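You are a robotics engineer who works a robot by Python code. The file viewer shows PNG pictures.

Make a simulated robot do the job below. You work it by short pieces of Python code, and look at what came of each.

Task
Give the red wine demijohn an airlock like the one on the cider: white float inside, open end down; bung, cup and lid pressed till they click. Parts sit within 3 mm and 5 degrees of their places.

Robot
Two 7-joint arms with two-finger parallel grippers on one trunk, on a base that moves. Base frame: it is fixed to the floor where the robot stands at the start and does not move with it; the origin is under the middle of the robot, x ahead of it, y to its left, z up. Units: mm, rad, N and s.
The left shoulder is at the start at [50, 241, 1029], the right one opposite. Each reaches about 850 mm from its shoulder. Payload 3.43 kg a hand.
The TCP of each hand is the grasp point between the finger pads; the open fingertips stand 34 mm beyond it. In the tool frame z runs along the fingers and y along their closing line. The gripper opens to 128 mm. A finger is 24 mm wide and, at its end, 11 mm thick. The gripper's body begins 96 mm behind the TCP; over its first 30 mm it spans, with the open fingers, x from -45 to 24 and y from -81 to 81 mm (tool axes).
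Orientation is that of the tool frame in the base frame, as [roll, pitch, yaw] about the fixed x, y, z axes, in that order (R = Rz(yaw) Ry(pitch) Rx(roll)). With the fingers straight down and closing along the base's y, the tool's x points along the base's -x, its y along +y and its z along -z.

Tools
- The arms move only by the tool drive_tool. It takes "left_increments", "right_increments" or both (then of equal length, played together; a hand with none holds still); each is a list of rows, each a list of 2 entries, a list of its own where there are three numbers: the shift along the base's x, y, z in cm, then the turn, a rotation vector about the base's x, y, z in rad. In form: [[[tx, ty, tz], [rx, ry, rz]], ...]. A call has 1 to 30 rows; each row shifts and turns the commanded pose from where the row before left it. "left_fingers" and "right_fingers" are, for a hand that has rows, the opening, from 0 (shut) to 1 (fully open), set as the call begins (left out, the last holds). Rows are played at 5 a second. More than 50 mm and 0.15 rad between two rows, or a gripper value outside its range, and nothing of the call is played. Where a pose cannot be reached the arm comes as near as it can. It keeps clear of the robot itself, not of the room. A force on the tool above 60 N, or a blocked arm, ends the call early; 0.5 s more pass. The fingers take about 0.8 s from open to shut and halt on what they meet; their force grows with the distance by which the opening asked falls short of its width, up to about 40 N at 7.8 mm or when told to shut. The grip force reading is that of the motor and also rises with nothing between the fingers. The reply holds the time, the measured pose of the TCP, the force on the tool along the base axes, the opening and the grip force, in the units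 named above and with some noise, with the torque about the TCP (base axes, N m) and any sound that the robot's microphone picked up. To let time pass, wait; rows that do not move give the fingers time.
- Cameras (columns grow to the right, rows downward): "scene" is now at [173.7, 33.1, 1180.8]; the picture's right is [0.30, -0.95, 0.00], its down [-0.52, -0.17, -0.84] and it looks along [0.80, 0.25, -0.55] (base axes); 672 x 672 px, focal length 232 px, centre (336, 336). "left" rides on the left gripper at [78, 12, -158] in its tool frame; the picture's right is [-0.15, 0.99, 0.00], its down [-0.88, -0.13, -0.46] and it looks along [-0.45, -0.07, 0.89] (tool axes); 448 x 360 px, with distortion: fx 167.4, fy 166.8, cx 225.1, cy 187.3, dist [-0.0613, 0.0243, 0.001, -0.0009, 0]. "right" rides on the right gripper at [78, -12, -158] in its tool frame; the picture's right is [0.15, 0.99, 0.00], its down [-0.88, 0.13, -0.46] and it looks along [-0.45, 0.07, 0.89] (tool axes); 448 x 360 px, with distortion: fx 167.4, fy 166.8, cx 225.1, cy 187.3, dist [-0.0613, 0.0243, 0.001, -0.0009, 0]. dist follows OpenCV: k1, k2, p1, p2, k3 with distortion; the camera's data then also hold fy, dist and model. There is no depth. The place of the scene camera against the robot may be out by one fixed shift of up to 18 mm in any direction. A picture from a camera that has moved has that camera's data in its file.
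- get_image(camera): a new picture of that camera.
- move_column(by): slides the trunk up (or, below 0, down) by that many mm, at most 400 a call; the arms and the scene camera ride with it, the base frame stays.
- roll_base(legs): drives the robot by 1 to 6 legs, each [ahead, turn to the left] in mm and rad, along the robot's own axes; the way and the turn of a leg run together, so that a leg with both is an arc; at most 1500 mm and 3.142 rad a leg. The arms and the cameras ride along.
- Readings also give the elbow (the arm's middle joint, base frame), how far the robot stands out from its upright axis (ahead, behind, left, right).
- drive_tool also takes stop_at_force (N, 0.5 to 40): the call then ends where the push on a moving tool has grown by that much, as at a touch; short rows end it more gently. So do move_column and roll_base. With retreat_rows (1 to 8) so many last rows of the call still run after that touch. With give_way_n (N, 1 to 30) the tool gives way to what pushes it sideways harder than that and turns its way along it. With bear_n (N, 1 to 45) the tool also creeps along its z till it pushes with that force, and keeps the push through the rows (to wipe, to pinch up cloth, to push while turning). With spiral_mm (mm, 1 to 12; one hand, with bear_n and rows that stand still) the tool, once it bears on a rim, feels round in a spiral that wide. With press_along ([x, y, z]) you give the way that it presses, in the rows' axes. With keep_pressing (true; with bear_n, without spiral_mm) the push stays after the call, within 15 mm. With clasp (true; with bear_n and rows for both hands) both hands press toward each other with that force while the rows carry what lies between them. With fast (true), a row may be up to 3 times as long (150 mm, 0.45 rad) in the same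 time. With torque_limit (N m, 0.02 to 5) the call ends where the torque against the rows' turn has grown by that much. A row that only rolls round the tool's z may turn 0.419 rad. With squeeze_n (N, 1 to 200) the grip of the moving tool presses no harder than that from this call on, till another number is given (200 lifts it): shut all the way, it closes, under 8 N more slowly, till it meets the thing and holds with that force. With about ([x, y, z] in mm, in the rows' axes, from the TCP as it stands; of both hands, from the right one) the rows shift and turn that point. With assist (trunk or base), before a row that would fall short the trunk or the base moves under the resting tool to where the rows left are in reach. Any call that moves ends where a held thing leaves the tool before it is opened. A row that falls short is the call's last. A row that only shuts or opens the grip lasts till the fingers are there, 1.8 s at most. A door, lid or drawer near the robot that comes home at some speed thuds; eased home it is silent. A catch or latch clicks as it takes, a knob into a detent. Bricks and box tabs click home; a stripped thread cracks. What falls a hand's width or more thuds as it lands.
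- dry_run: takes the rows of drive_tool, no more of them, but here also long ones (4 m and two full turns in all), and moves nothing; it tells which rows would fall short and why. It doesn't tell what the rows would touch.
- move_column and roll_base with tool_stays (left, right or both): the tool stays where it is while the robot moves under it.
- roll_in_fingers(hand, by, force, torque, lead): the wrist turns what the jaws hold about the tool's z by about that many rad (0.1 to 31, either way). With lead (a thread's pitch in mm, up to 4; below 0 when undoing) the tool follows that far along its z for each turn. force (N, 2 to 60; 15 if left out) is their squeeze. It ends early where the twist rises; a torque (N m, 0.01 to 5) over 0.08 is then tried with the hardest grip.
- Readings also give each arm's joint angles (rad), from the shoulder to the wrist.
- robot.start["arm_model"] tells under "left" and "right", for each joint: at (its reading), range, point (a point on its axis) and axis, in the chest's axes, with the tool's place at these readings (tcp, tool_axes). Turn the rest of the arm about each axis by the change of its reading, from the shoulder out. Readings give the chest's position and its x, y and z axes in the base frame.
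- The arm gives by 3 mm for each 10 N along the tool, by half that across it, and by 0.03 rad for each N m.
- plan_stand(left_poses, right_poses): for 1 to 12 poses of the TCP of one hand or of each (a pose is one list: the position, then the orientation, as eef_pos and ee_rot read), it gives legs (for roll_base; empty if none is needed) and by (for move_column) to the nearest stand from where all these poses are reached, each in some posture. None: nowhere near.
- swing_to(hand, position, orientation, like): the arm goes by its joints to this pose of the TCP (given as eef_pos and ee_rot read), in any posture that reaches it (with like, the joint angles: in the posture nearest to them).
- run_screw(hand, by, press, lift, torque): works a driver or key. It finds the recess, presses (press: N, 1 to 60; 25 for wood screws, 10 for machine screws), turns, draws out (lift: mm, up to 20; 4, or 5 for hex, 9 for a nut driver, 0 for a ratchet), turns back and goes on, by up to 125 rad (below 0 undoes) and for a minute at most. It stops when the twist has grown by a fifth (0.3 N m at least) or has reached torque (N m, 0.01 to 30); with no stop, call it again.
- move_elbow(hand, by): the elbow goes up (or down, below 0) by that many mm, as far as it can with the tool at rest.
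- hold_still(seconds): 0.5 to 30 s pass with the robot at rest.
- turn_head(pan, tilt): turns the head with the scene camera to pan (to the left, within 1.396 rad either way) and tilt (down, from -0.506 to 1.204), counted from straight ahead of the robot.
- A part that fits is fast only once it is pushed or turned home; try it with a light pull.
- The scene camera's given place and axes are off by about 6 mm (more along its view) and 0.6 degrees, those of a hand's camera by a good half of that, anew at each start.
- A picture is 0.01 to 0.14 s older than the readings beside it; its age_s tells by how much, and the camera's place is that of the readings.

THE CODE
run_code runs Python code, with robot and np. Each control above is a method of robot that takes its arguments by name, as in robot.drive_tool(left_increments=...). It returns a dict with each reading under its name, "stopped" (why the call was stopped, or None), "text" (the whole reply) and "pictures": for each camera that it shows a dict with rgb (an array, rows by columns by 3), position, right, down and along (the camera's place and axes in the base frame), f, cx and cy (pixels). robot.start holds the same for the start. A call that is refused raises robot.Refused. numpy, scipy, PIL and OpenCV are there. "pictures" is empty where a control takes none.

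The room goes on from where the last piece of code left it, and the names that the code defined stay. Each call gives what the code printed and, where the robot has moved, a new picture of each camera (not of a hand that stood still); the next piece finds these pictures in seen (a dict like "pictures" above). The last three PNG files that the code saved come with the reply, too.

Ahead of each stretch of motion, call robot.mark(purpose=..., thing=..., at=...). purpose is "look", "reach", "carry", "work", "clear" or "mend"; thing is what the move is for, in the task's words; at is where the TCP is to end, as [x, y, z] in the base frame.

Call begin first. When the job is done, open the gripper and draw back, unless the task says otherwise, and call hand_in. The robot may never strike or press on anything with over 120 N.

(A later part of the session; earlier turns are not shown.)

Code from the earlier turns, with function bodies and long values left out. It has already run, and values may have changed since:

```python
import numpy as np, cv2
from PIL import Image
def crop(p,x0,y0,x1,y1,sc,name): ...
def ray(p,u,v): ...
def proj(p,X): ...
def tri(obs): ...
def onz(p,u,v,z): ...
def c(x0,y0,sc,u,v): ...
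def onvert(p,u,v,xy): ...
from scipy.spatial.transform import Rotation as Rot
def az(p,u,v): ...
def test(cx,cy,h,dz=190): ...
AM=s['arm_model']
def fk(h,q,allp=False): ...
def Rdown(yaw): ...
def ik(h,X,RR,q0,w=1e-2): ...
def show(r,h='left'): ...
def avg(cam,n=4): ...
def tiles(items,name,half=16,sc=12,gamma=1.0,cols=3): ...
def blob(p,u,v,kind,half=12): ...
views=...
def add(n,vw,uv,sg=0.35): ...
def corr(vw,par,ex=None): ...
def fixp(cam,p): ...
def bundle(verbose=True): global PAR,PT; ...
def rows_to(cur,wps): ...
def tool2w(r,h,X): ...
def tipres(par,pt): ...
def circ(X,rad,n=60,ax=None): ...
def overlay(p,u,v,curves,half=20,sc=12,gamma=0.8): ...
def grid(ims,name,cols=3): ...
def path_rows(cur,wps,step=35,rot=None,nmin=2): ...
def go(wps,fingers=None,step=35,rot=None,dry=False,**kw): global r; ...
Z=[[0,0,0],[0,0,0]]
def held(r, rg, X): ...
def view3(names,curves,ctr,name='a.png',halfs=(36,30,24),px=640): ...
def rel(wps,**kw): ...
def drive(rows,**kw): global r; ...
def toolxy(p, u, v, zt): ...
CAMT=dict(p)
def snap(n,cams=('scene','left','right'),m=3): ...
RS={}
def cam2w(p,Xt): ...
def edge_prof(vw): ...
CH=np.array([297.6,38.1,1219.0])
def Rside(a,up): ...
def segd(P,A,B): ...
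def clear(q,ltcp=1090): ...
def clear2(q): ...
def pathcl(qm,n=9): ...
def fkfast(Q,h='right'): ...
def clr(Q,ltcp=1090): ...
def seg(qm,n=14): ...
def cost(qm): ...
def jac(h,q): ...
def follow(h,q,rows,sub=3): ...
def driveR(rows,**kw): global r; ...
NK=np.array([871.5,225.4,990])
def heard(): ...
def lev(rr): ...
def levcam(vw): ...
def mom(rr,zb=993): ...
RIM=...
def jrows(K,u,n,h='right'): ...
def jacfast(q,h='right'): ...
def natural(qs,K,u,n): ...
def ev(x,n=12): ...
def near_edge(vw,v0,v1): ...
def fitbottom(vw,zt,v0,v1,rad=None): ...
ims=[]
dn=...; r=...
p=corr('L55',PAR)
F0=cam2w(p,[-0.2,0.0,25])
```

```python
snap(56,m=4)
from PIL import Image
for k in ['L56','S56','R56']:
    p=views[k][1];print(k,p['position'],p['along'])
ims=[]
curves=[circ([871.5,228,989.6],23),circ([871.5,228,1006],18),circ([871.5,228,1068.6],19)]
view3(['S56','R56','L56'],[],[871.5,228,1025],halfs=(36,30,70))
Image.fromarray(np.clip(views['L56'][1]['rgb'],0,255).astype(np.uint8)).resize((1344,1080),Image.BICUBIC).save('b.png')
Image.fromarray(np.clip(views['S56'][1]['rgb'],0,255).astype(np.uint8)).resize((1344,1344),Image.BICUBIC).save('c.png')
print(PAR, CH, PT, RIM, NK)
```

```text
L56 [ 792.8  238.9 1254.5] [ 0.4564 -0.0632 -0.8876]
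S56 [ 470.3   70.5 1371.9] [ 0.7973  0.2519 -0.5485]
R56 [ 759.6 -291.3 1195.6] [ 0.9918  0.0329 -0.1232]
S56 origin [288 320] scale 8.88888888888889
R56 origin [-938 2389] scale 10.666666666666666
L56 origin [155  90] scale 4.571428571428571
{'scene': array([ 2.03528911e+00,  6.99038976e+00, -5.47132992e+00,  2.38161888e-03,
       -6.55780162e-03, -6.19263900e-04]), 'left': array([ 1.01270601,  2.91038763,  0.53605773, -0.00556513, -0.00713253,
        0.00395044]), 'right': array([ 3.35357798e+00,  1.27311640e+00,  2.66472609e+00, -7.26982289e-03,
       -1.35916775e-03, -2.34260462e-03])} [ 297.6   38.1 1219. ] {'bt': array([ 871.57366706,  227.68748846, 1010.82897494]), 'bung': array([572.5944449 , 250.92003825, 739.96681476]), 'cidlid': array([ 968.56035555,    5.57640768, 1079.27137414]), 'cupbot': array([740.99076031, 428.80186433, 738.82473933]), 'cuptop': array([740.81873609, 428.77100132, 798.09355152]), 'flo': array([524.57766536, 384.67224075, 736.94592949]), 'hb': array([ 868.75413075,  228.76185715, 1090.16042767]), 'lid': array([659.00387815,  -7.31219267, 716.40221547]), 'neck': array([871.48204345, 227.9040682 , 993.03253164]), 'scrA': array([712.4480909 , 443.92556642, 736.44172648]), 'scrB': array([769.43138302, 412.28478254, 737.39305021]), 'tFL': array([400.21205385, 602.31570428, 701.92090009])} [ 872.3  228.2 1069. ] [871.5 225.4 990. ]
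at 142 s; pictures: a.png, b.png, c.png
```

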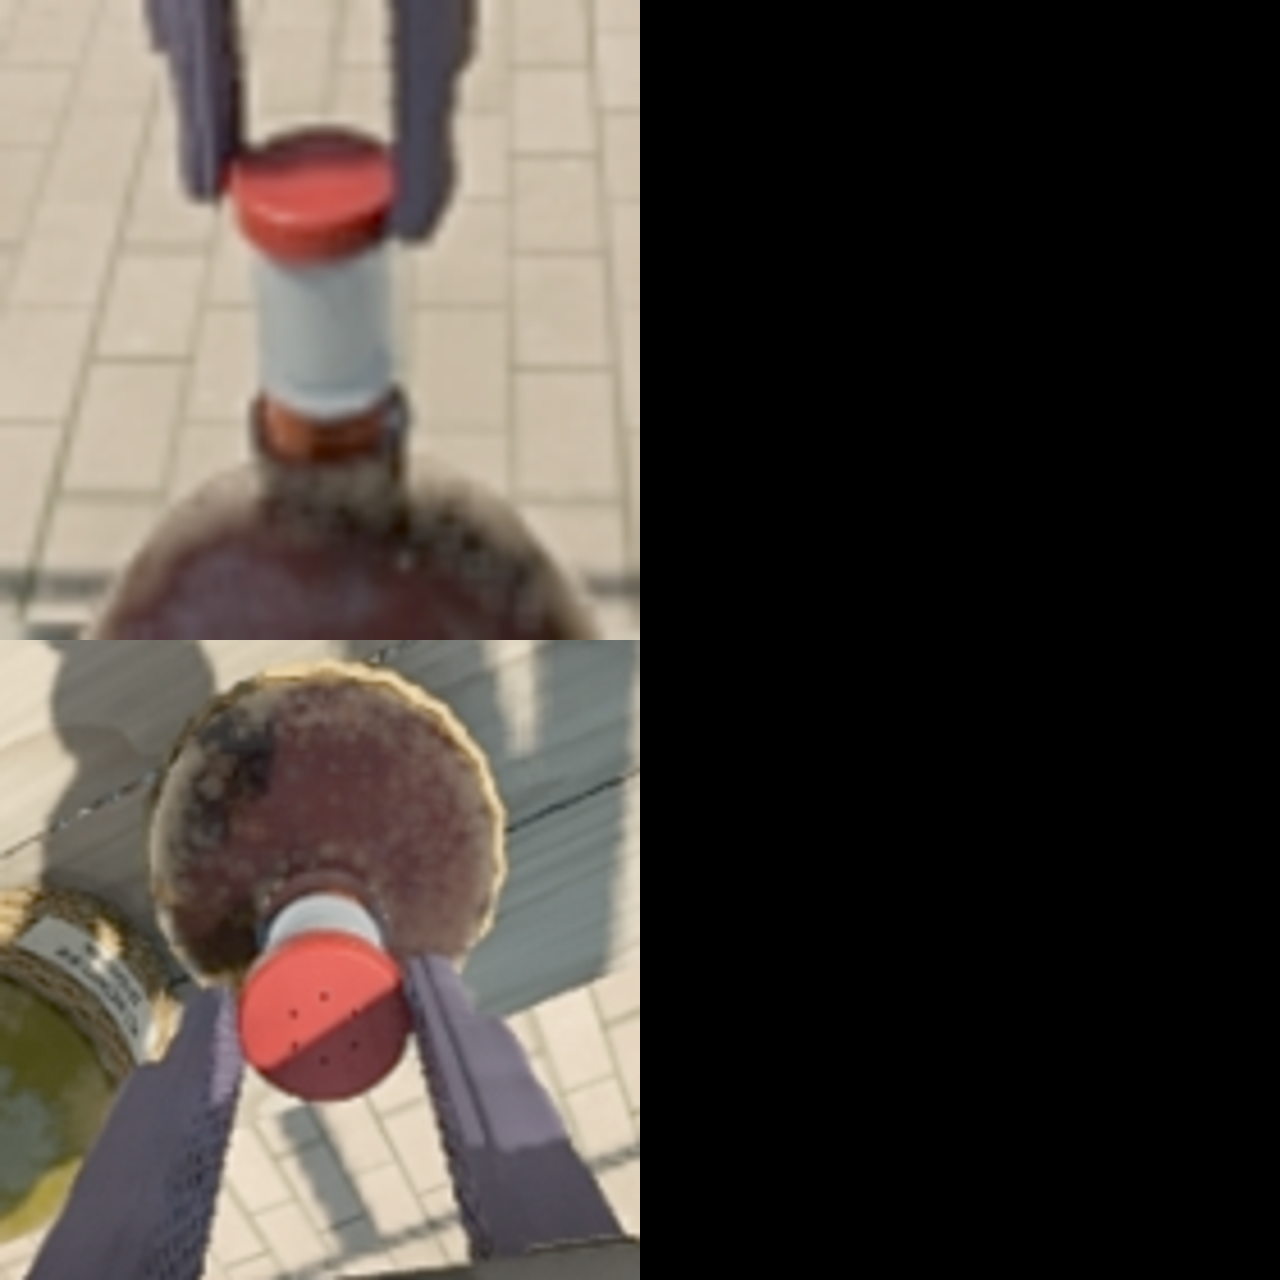

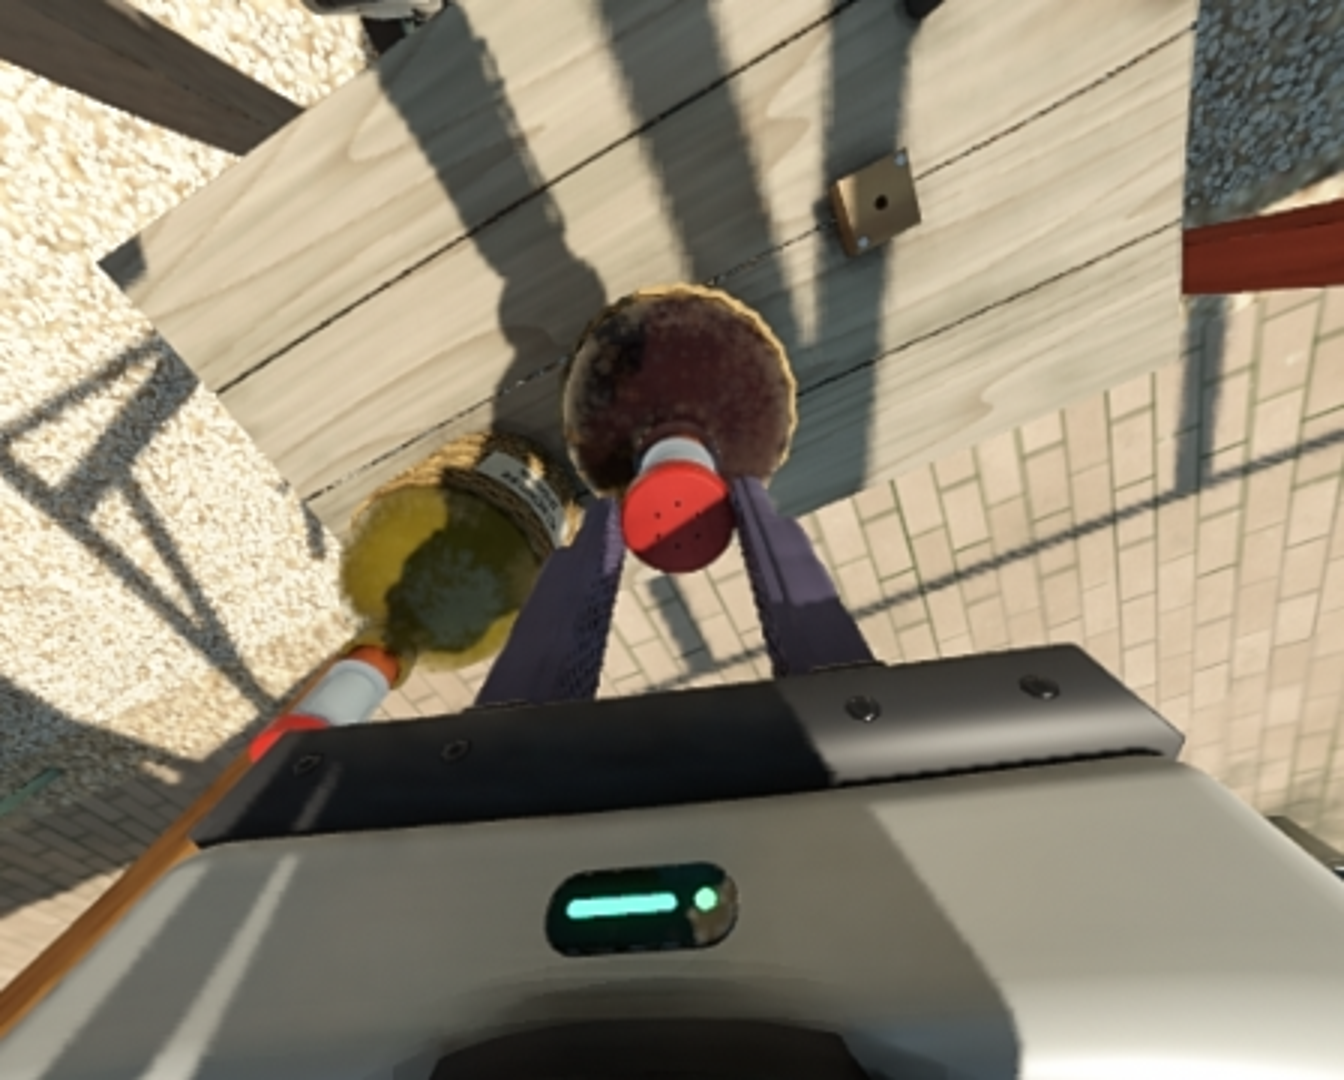

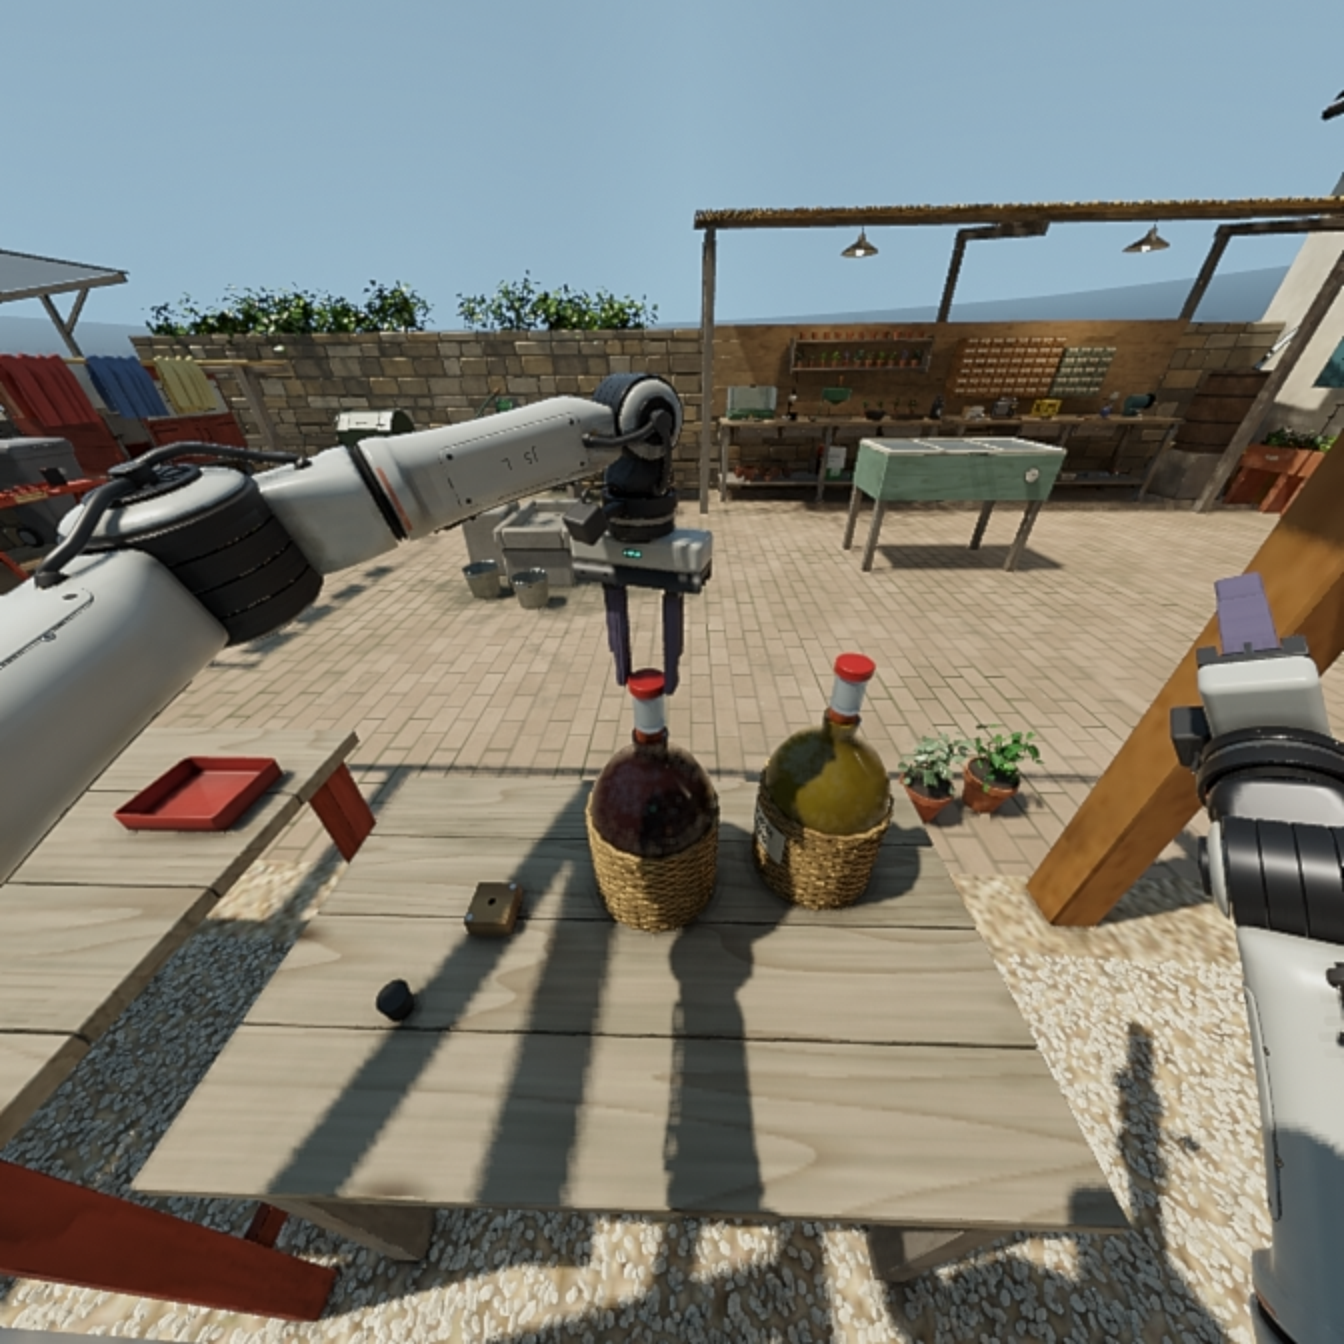

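```python
th=np.radians(32.5)
Rp=Rot.from_rotvec([0,-th,0])*Rot.from_matrix(Rdown(0))
print(Rp.as_matrix().round(3))
C1=np.array([-12,0,34.])
cor=np.array([871.5-8.3,228,997.7])
TP=cor-Rp.apply(C1);print(TP)
cur=np.array(r['left_eef_pos'])+[0,0,-2]
rv=(Rp*Rot.from_euler('xyz',r['left_ee_rot']).inv()).as_rotvec();print(rv)
rows=path_rows(cur,[TP+[-3,0,6]],step=18,rot=rv)
print(len(rows),robot.dry_run(left_increments=rows)['text'])
Q=follow('left',r['left_joint angles'],rows)
print(Q.round(2));print(np.array(AM['left']['range']).round(2))
T,RR,pts=fk('left',Q[-1],True);print(T+CH,[ (p+CH).round() for p in pts])
# window of the corner pinch
for sh in (6,7,8,9,10,11):
  for give in (0,.4):
    hw=np.sqrt(17.1**2-sh**2)-give;a=np.sqrt(23**2-hw**2)-sh;b=np.sqrt(19**2-hw**2)-sh
    print(sh,give,round(2*hw,1),'z from',round(989.6+a*np.tan(th),1),'to',round(1005-b/np.tan(th),1),'angle',round(np.degrees(np.arcsin(sh/17.1))))
```

```text
[[-0.843  0.     0.537]
 [ 0.     1.     0.   ]
 [-0.537  0.    -0.843]]
[ 834.81111597  228.         1019.92771386]
[-0.00449742 -0.56022434  0.00246737]
6 every row is in reach
[[ 1.76  0.51 -1.55  1.23 -1.49  1.7  -2.41]
 [ 1.75  0.61 -1.55  1.45 -1.57  1.59 -2.3 ]
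 [ 1.73  0.7  -1.57  1.66 -1.69  1.49 -2.18]
 [ 1.7   0.78 -1.6   1.84 -1.84  1.4  -2.05]
 [ 1.67  0.83 -1.63  1.97 -2.    1.34 -1.94]
 [ 1.65  0.85 -1.65  2.01 -2.06  1.33 -1.9 ]]
[[-1.15  2.97]
 [-0.4   2.57]
 [-2.57  2.57]
 [ 0.03  2.51]
 [-2.86  2.86]
 [-2.01  2.01]
 [-3.    3.  ]]
[ 831.39243352  230.84647213 1027.04645649] [array([ 348.,  215., 1219.]), array([ 348.,  279., 1219.]), array([ 409.,  349., 1224.]), array([ 567.,  498., 1236.]), array([ 624.,  418., 1233.]), array([ 705.,  231., 1226.]), array([ 734.,  231., 1180.])]
6 0 32.0 z from 996.3 to 998.4 angle 21
6 0.4 31.2 z from 996.5 to 997.4 angle 21
7 0 31.2 z from 995.9 to 999.0 angle 24
7 0.4 30.4 z from 996.1 to 998.1 angle 24
8 0 30.2 z from 995.5 to 999.5 angle 28
8 0.4 29.4 z from 995.8 to 998.7 angle 28
9 0 29.1 z from 995.2 to 999.9 angle 32
9 0.4 28.3 z from 995.4 to 999.2 angle 32
10 0 27.7 z from 994.9 to 1000.3 angle 36
10 0.4 26.9 z from 995.1 to 999.7 angle 36
11 0 26.2 z from 994.6 to 1000.7 angle 40
11 0.4 25.4 z from 994.8 to 1000.1 angle 40
at 142 s; pictures: scene
```

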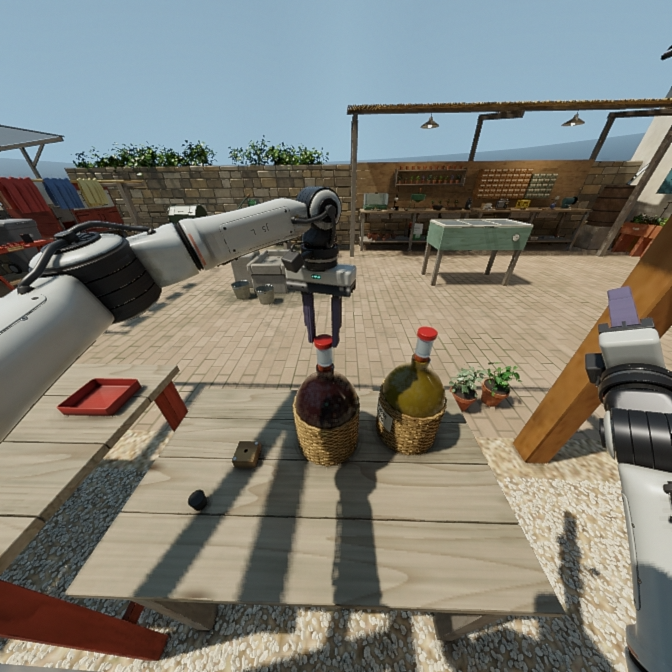

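```python
robot.mark(purpose="clear",thing="lid",at=[872,227,1097])
drive([[[0,0,0.25],[0,0,0]],[[0,0,0.2],[0,0,0]]]);print(heard())
if not heard() and r['left_ft_force'][2]>-1.5:
    drive([Z],left_fingers=0.52);print(heard())
```

```text
{'stopped': None, 'time_s': 142.6, 'left_eef_pos': [873.0, 226.3, 1096.7], 'left_ee_rot': [3.136, 0.001, 3.137], 'left_ft_force': [1.7, 0.1, 2.8], 'left_ft_torque': [-0.03, -0.03, 0.06], 'left_grip_width': 45.0, 'left_grasp_force': 11.4, 'left_joint angles': [1.77, 0.454, -1.545, 1.117, -1.463, 1.751, -2.466], 'left_elbow': [630.7, 394.8, 1277.4], 'chest position': [297.0, 38.3, 1219.1], 'robot x, y, heading': [296.6, 38.3, -0.001]}
["left joints allow a turn about the tool's z of: [0.524, -5.411]"]
[]
{'stopped': None, 'time_s': 143.6, 'left_eef_pos': [872.7, 226.9, 1094.4], 'left_ee_rot': [3.136, 0.001, 3.137], 'left_ft_force': [0.1, -0.1, 0.2], 'left_ft_torque': [0.02, -0.03, 0.01], 'left_grip_width': 67.0, 'left_grasp_force': 0.2, 'left_joint angles': [1.766, 0.456, -1.546, 1.122, -1.463, 1.747, -2.464], 'left_elbow': [627.8, 395.9, 1276.8], 'chest position': [296.6, 38.0, 1219.4], 'robot x, y, heading': [296.6, 38.3, -0.001]}
['left_mean force: [0.03, 0.46, 2.03]', 'right_mean force: [-0.07, -0.04, 0.21]', "left joints allow a turn about the tool's z of: [0.524, -5.411]"]
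[]
at 144 s; pictures: scene, left
```

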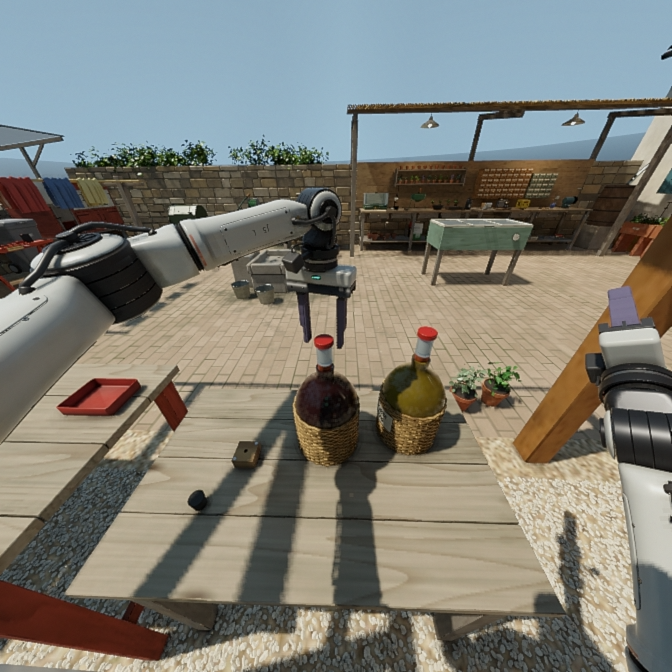

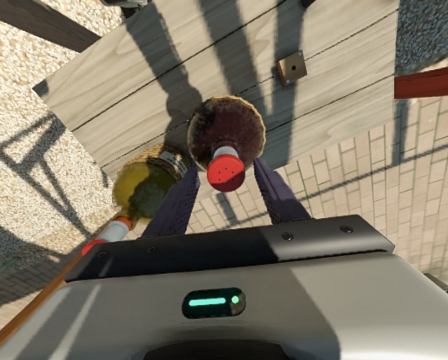

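```python
snap(57,cams=('scene','left'),m=4)
robot.mark(purpose="mend",thing="bung",at=TP.round().tolist())
rv=(Rp*Rot.from_euler('xyz',r['left_ee_rot']).inv()).as_rotvec()
go([TP+[-3,0,4]],step=15,rot=rv);print(heard())
snap(58,cams=('scene','left'),m=6)
p=views['L58'][1]
Image.fromarray(np.clip(p['rgb'],0,255).astype(np.uint8)[100:260,145:305]).resize((1280,1280),Image.BICUBIC).save('b.png')
print(tool2w(r,'left',C1))
```

```text
{'stopped': None, 'time_s': 145.5, 'left_eef_pos': [831.4, 228.4, 1025.2], 'left_ee_rot': [-3.132, 0.572, -3.134], 'left_ft_force': [0.0, 0.4, 0.5], 'left_ft_torque': [0.01, -0.02, -0.03], 'left_grip_width': 67.0, 'left_grasp_force': 0.0, 'left_joint angles': [1.641, 0.85, -1.642, 2.023, -2.077, 1.323, -1.885], 'left_elbow': [567.1, 499.4, 1235.0], 'chest position': [296.6, 38.1, 1219.5], 'robot x, y, heading': [296.6, 38.3, -0.001]}
["left joints allow a turn about the tool's z of: [1.222, -5.585]"]
[]
[ 859.89535072  228.29020486 1003.1092116 ]
at 145 s; pictures: scene, left, b.png
```

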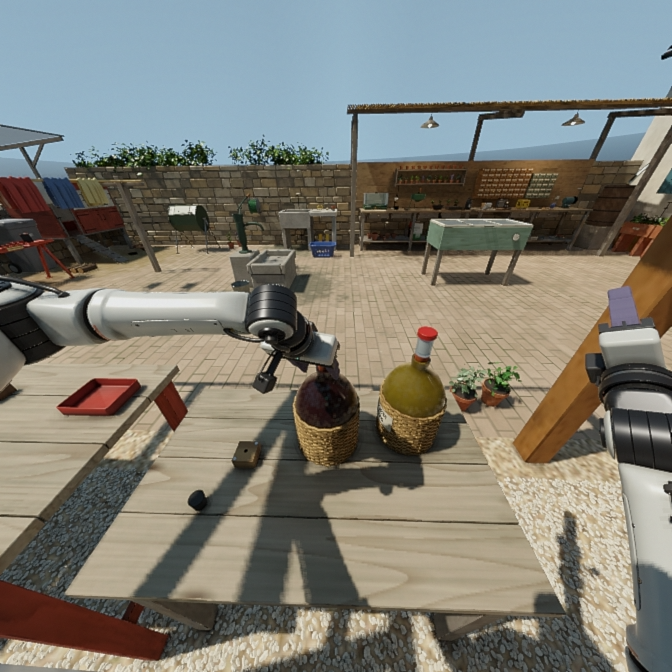

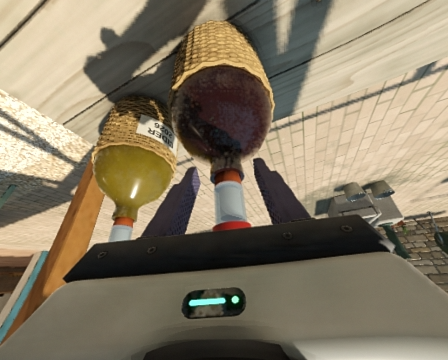

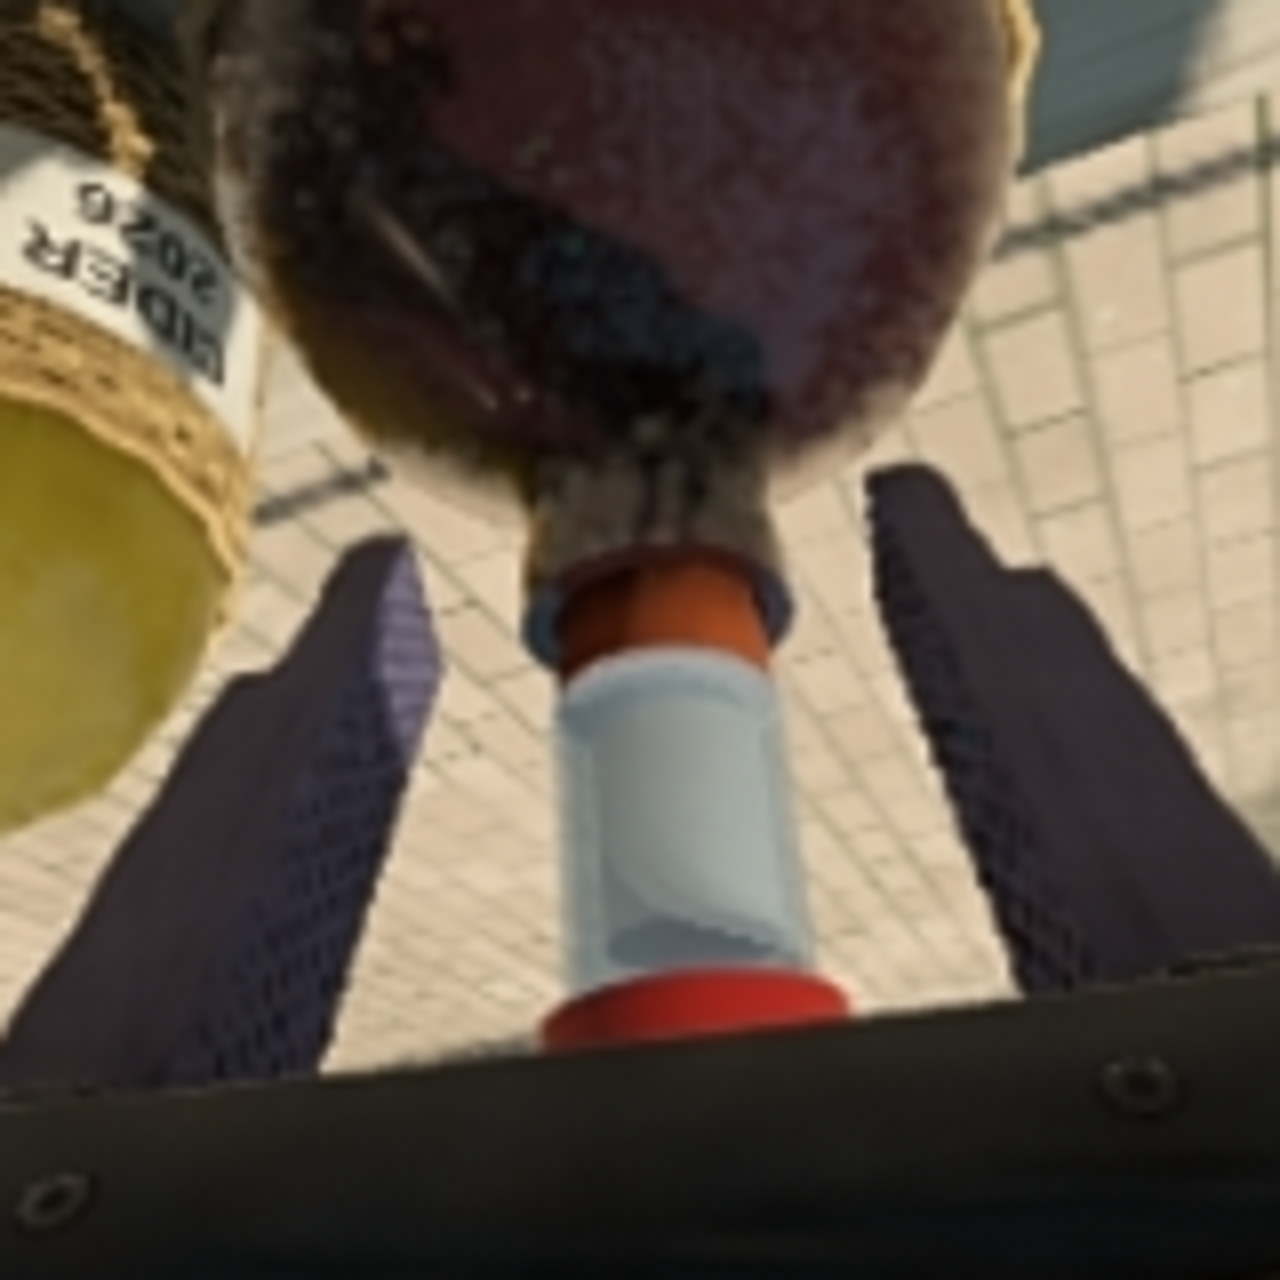

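```python
print(CAMT)
p=corr('L58',PAR)
w=r['left_grip_width']/2
def fbox(w,x0=-12,x1=12,z0=-20,z1=34):
    out=[]
    for sg in (-1,1):
        P=[]
        for t in np.linspace(0,1,25):
            P+= [[x0,sg*w,z0+(z1-z0)*t],[x1,sg*w,z0+(z1-z0)*t]]
        for t in np.linspace(0,1,13): P+=[[x0+(x1-x0)*t,sg*w,z1]]
        for t in np.linspace(0,1,6): P+=[[x1,sg*(w+11*t),z1]]
        out.append(np.array([cam2w(p,x) for x in P]))
    return out
curves=[circ([871.5,228,989.6],23),circ([871.5,228,989.6],16.4),circ([871.5,228,1005],19),circ([871.5,228,1060],22.75)]+fbox(w)
view3(['L58'],curves,[871.5,228,1015],halfs=(46,),px=1288)
print(cam2w(p,[0,0,0]),cam2w(p,C1))
```

```text
{'position': array([  76.46921158,   12.45339824, -158.64957065]), 'right': array([-0.15575563,  0.98778967,  0.00342748]), 'down': array([-0.87687466, -0.13666725, -0.46088274]), 'along': array([-0.45478678, -0.07479055,  0.88745442]), 'f': 167.4, 'cx': 225.1, 'cy': 187.3, 'fy': 166.8, 'dist': array([-0.0613,  0.0243,  0.001 , -0.0009,  0.    ]), 'model': 'radial', 'age_s': 0.044, 'rgb': array([[[113, 114, 108],
        [113, 115, 109],
        [113, 114, 109],
        ...,
        [210, 196, 169],
        [210, 195, 168],
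        [210, 194, 168]],

       [[108, 110, 105],
        [108, 109, 104],
        [105, 106, 102],
        ...,
        [208, 194, 168],
        [209, 195, 169],
        [210, 195, 168]],

       [[ 79,  80,  76],
        [ 78,  80,  76],
        [ 80,  80,  76],
        ...,
        [210, 196, 169],
        [209, 195, 169],
        [210, 196, 169]],

       ...,

       [[159, 154, 138],
        [160, 154, 139],
        [160, 156, 140],
        ...,
        [246, 244, 233],
        [245, 243, 232],
        [245, 243, 232]],

       [[162, 156, 141],
        [162, 157, 142],
        [163, 158, 143],
        ...,
        [249, 247, 239],
        [249, 247, 238],
        [248, 247, 238]],

       [[165, 159, 144],
        [166, 160, 145],
        [166, 161, 145],
        ...,
        [251, 250, 243],
        [251, 250, 241],
        [251, 249, 241]]], shape=(360, 448, 3), dtype=uint8)}
L58 origin [182 146] scale 14.0
[ 829.97632855  229.59667758 1025.93148107] [ 858.45538025  229.46070275 1003.81982973]
at 145 s; pictures: a.png
```

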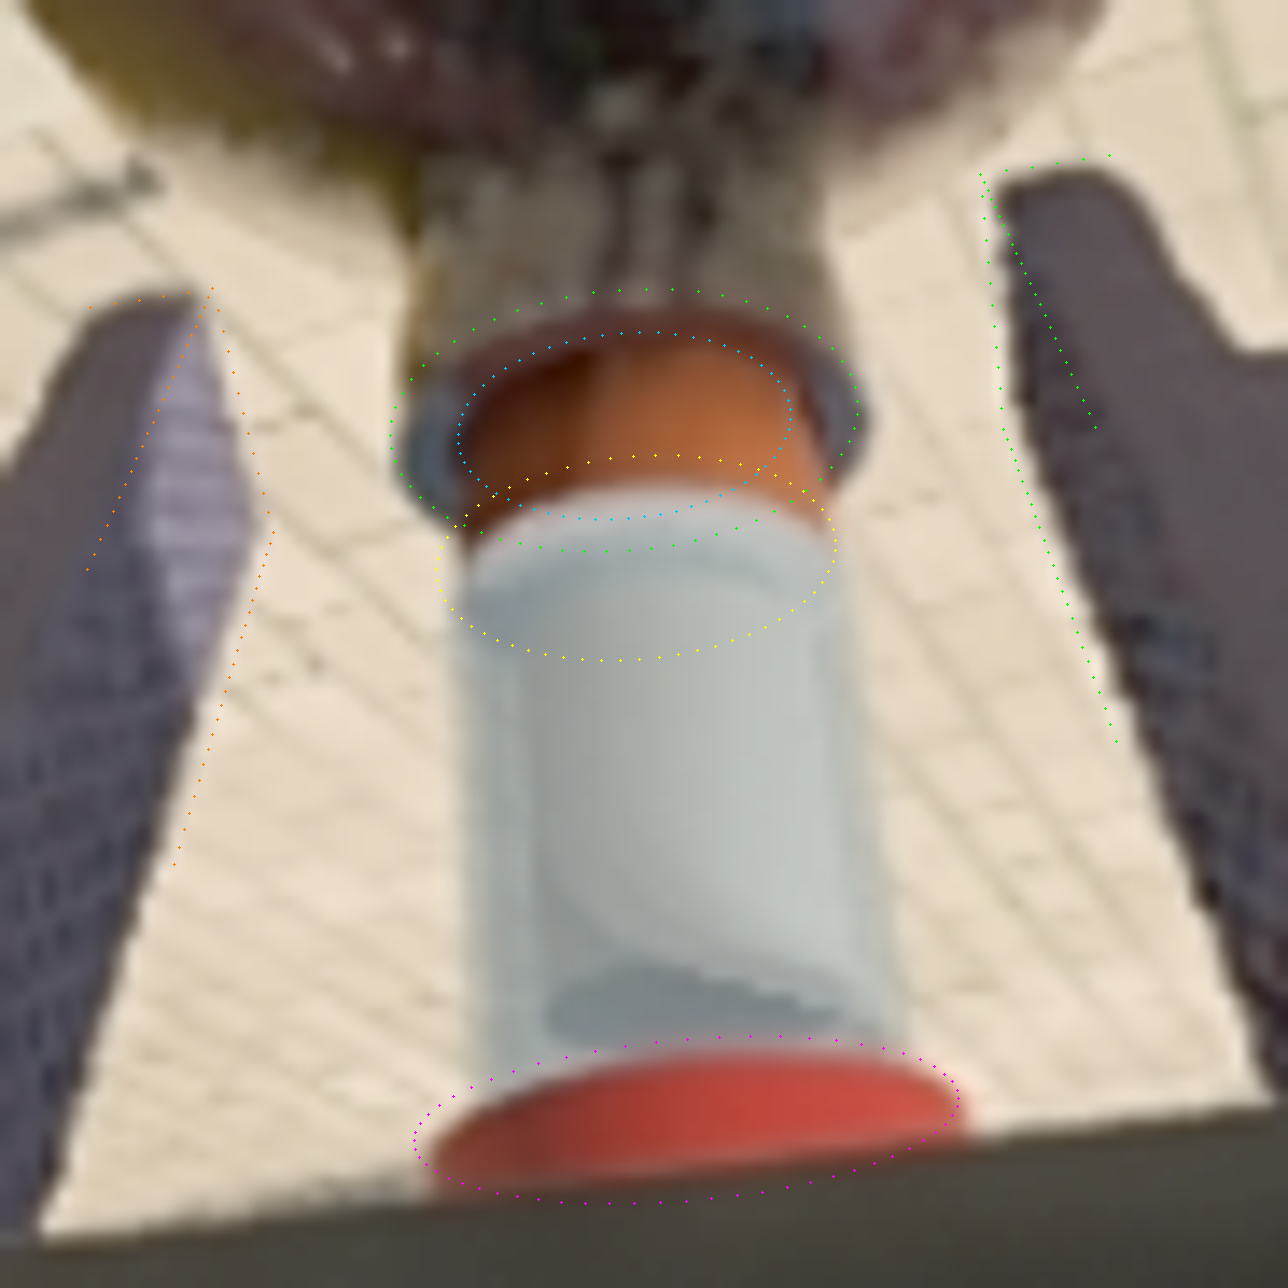

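```python
for i in range(5):
    q=robot.get_image(camera='left');q=q['pictures']['left'] if 'pictures' in q else q
    print(q['position'],q['along'],q['right'])
print(r['left_eef_pos'],r['left_ee_rot'],tool2w(r,'left',[78,12,-158]))
```

```text
[ 677.8  241.9 1115.6] [ 0.8608 -0.0694 -0.5041] [0.1214 0.9901 0.0711]
[ 677.8  241.9 1115.6] [ 0.8608 -0.0694 -0.5041] [0.1214 0.9901 0.0711]
[ 677.8  241.9 1115.6] [ 0.8608 -0.0694 -0.5041] [0.1214 0.9901 0.0711]
[ 677.8  241.9 1115.6] [ 0.8608 -0.0694 -0.5041] [0.1214 0.9901 0.0711]
[ 677.8  241.9 1115.6] [ 0.8608 -0.0694 -0.5041] [0.1214 0.9901 0.0711]
[831.4, 228.4, 1025.2] [-3.132, 0.572, -3.134] [ 680.25628948  240.76784959 1115.72411318]
at 145 s; pictures: none, as the robot has not moved
```

```python
L=[];Wv=[]
for n in sorted(k for k in RS if isinstance(k,int)):
    k='L%d'%n
    if k not in views: continue
    p=views[k][1];rr=RS[n];Rt=Rot.from_euler('xyz',rr['left_ee_rot'])
    pt=Rt.inv().apply(np.array(p['position'])-rr['left_eef_pos'])
    B=np.stack([p['right'],p['down'],p['along']],1);Bt=Rt.inv()*Rot.from_matrix(B)
    L.append((n,pt,Bt))
Bm=Rot.concatenate([b for _,_,b in L]).mean()
for n,pt,b in L: print(n,pt.round(1),((b*Bm.inv()).as_rotvec()*1000).round(0))
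PM=np.median([pt for _,pt,_ in L],0);print(PM,Bm.as_matrix().T.round(4))
```

```text
10 [  78.1   12.4 -158.7] [ 1.  1. -1.]
11 [  79.3   11.3 -158.5] [-1.  0. -1.]
12 [  78.6   12.4 -157.3] [-2. -0. -0.]
13 [  78.4   11.9 -159.1] [ 2. -1.  3.]
14 [  77.5   12.  -157.2] [-0. -0. -1.]
15 [  77.2   10.9 -157.2] [-2.  0.  1.]
16 [  77.2   11.  -157.3] [-1.  1.  1.]
17 [  78.    12.5 -158.5] [-2.  1. -1.]
18 [  78.    11.4 -158.9] [-2.  1.  0.]
19 [  78.6   11.4 -159.9] [-0. -1.  1.]
20 [  76.4   12.8 -158.8] [ 1. -0.  2.]
21 [  77.3   13.1 -159.1] [1. 0. 1.]
22 [  77.8   10.9 -156.8] [-0. -0. -1.]
23 [  78.1   13.2 -158.7] [-1.  1.  1.]
24 [  77.8   11.4 -157.8] [ 0.  0. -2.]
25 [  77.6   13.4 -156.6] [ 1. -0.  0.]
26 [  77.    12.  -157.8] [-1.  2. -2.]
27 [  77.    12.  -157.8] [-1.  2. -2.]
28 [  77.1   12.  -157.8] [-1.  2. -2.]
29 [  79.6    9.4 -157.8] [ 1.  2. -1.]
30 [  79.6    9.3 -158. ] [ 0.  2. -1.]
31 [  77.6   11.3 -158.4] [ 1.  1. -0.]
32 [  77.1   12.4 -157.9] [-0.  1.  0.]
33 [  75.7   12.6 -159. ] [ 2. -1.  4.]
34 [  77.5   10.4 -158.5] [-2. -1. -0.]
35 [  79.    11.5 -158.2] [ 1. -2. -0.]
38 [  78.1   11.6 -157.3] [-0.  1.  1.]
39 [  77.7   13.8 -157.9] [2. 2. 1.]
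40 [  78.3   12.2 -158.6] [ 1. -2. -2.]
41 [  78.2   12.6 -157.6] [-1. -1. -2.]
42 [  79.2   12.4 -158.1] [ 0. -0.  0.]
43 [  79.5   11.9 -159.2] [ 2. -3. -2.]
44 [  79.1   11.8 -159.3] [ 2. -1. -3.]
45 [  76.8   10.8 -158.9] [-1. -3. -2.]
46 [  78.5   11.  -157.3] [-1. -2. -1.]
47 [  78.8   12.9 -157.6] [ 0. -1.  0.]
48 [  77.5   12.5 -157.4] [-0. -2.  3.]
49 [  78.1   12.6 -157.1] [1. 2. 1.]
50 [  78.7   12.6 -156.5] [-0.  1.  2.]
51 [  78.9   10.8 -158.4] [-0. -0. -0.]
52 [  77.4   11.6 -158.5] [ 0. -0.  2.]
53 [  78.3   11.5 -158.2] [-0.  1.  0.]
54 [  79.5   12.  -158.3] [1. 0. 2.]
55 [  78.6   13.  -158.2] [-2.  0.  0.]
56 [  78.6   13.  -158.2] [-2.  0.  0.]
57 [  79.1   11.9 -158.9] [ 0. -1. -1.]
58 [  80.1   13.1 -159.2] [1. 0. 1.]
[  78.13136785   12.04068803 -158.20872868] [[-1.459e-01  9.893e-01 -1.000e-04]
 [-8.807e-01 -1.300e-01 -4.556e-01]
 [-4.507e-01 -6.640e-02  8.902e-01]]
at 145 s; pictures: none, as the robot has not moved
```

```python
Bnom=Bm
def tpose(vw):
    p=views[vw][1];B=np.stack([p['right'],p['down'],p['along']],1)
    Rt=Rot.from_matrix(B)*Bnom.inv();return np.array(p['position'])-Rt.apply([78,12,-158]),Rt
def tcam(vw):
    X,Rt=tpose(vw);q=dict(views[vw][1]);q['position']=X+Rt.apply(CAMT['position'])
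    for k in('right','down','along'): q[k]=Rt.apply(CAMT[k])
    return q
for k in('L56','L57','L58'): X,Rt=tpose(k);print(k,X.round(1),Rt.as_euler('xyz').round(3),(X+Rt.apply(C1)).round(1))
def ov(vw,curves,ctr,hf,px=1280,name='a.png',gamma=1.):
    p=tcam(vw);uv=proj(p,ctr)[0];sc=px//(2*hf);print('origin',np.round(uv).astype(int)-hf,'sc',sc)
    u=int(round(uv[0]));v=int(round(uv[1]));a=p['rgb'][v-hf:v+hf,u-hf:u+hf];a=(255*(a/255.)**gamma).astype(np.uint8)
    im=np.array(Image.fromarray(a).resize((2*hf*sc,)*2,Image.BICUBIC));cols=[(0,255,0),(0,200,255),(255,255,0),(255,0,255),(255,128,0)]
    for i,C in enumerate(curves):
        for x,y in (proj(p,C)-[u-hf,v-hf]+.5)*sc: cv2.circle(im,(int(round(x)),int(round(y))),2,cols[i%5],-1)
    Image.fromarray(im).save(name)
p=tcam('L58')
ov('L58',[circ([871.5,228,989.6],23),circ([871.5,228,989.6],16.4),circ([871.5,228,1006],19),circ([871.5,228,1060],22.75)]+fbox(w),[871.5,228,1020],42)
ov('L57',[circ([871.5,228,989.6],23),circ([871.5,228,1072],22.75),circ([871.5,228,1006],19),circ([871.5,228,1060],22.75)],[871.5,228,1040],32,name='b.png')
```

```text
L56 [ 871.8  227.5 1097. ] [3.136 0.007 3.138] [ 884.   227.6 1063. ]
L57 [ 871.8  226.9 1095.4] [3.136e+00 2.000e-03 3.138e+00] [ 883.9  227.  1061.4]
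L58 [ 828.9  229.4 1025. ] [-3.132  0.572 -3.135] [ 857.4  229.2 1003. ]
origin [186 155] sc 15
origin [194 133] sc 20
at 145 s; pictures: a.png, b.png
```

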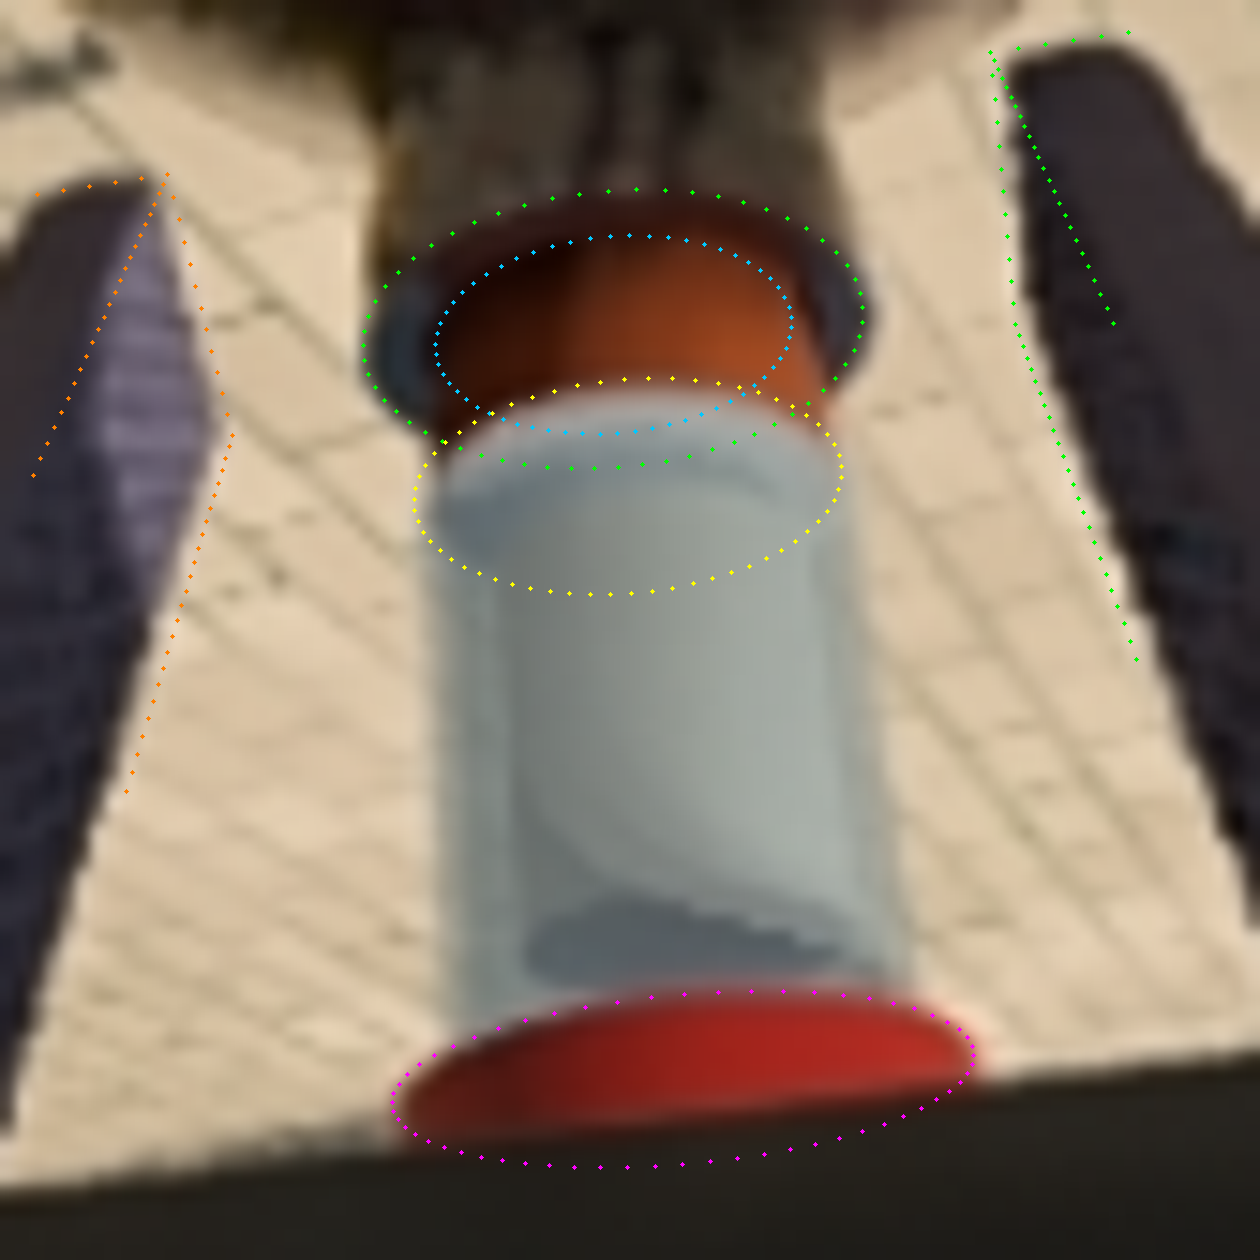

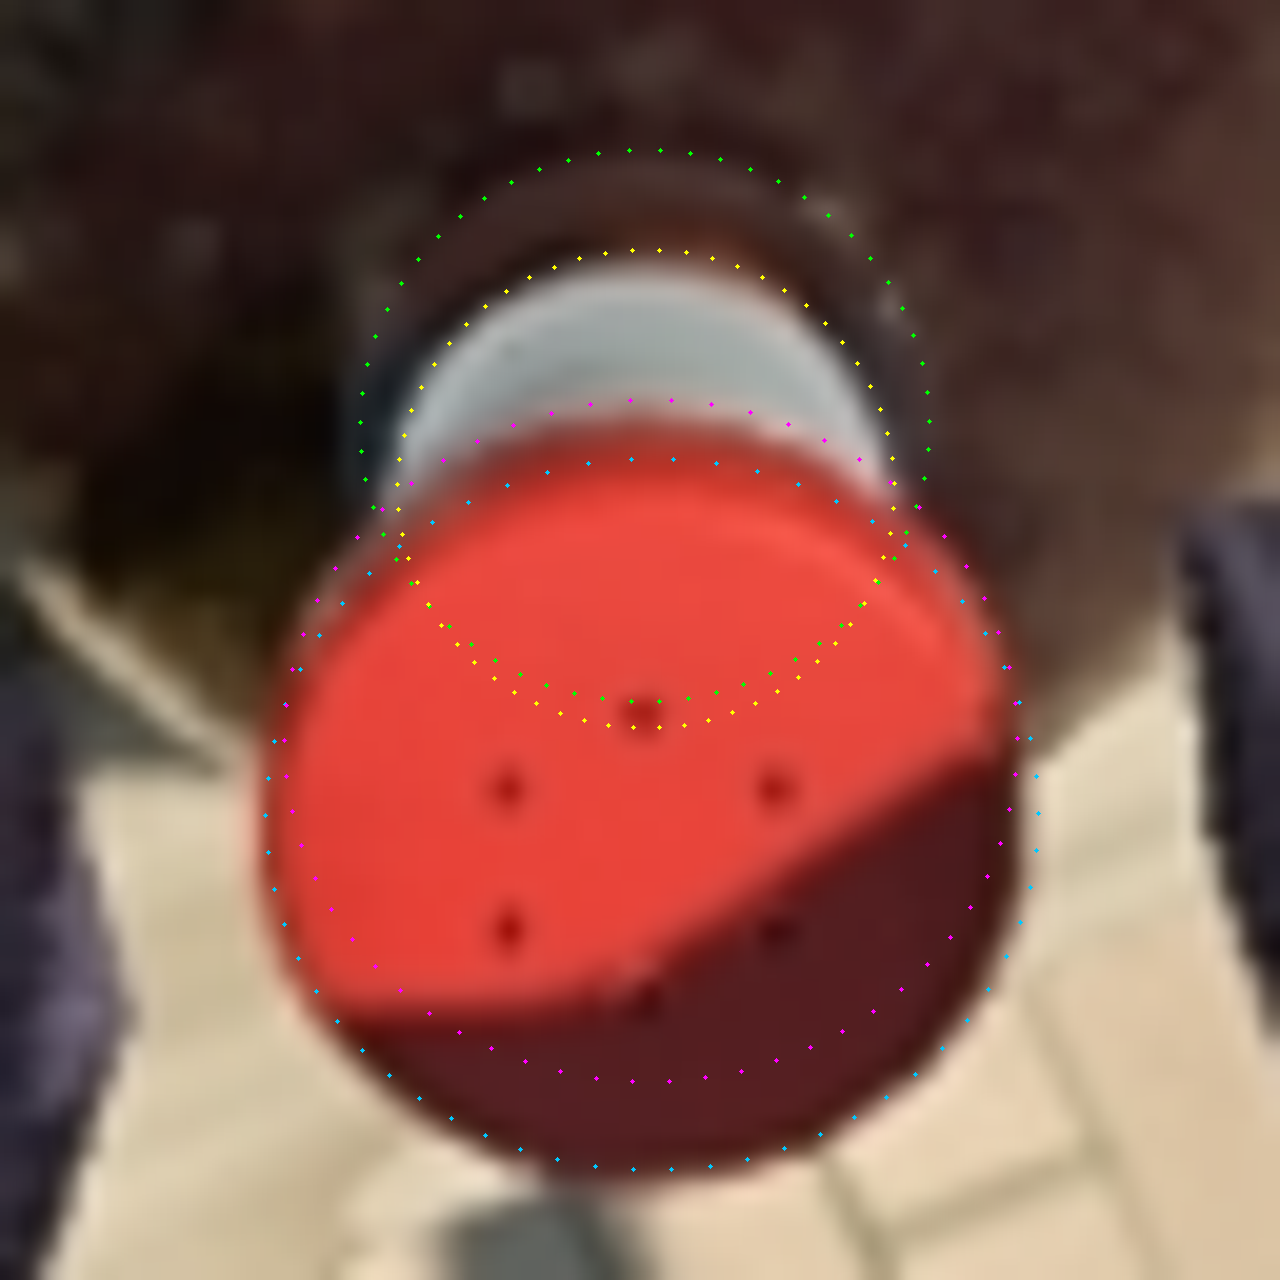

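```python
robot.mark(purpose="mend",thing="bung",at=[835,228,1020])
rel([[6.3,-0.9,-5.0]],fingers=0.35);print(heard())
snap(59,cams=('left',),m=6)
X,Rt=tpose('L59');print(X.round(1),Rt.as_euler('xyz').round(3),(X+Rt.apply(C1)).round(1))
p=tcam('L59');w=r['left_grip_width']/2
ov('L59',[circ([872,228.4,989.7],23),circ([872,228.4,989.7],16.4),circ([872,228.4,1006],19),circ([872,228.4,1060],22.75)]+fbox(w),[871.5,228,1020],42)
```

```text
{'stopped': None, 'time_s': 146.8, 'left_eef_pos': [837.5, 226.7, 1018.2], 'left_ee_rot': [3.14, 0.568, -3.138], 'left_ft_force': [0.2, 0.3, -0.2], 'left_ft_torque': [0.02, -0.02, 0.05], 'left_grip_width': 52.0, 'left_grasp_force': 0.0, 'left_joint angles': [1.63, 0.831, -1.649, 1.99, -2.084, 1.316, -1.895], 'left_elbow': [574.2, 492.8, 1228.1], 'chest position': [296.7, 38.0, 1219.5], 'robot x, y, heading': [296.6, 38.3, -0.001]}
["left joints allow a turn about the tool's z of: [1.222, -5.585]"]
[]
[ 836.6  227.9 1017.9] [ 3.139  0.567 -3.14 ] [865.  228.  995.6]
origin [187 157] sc 15
at 147 s; pictures: scene, left, a.png
```

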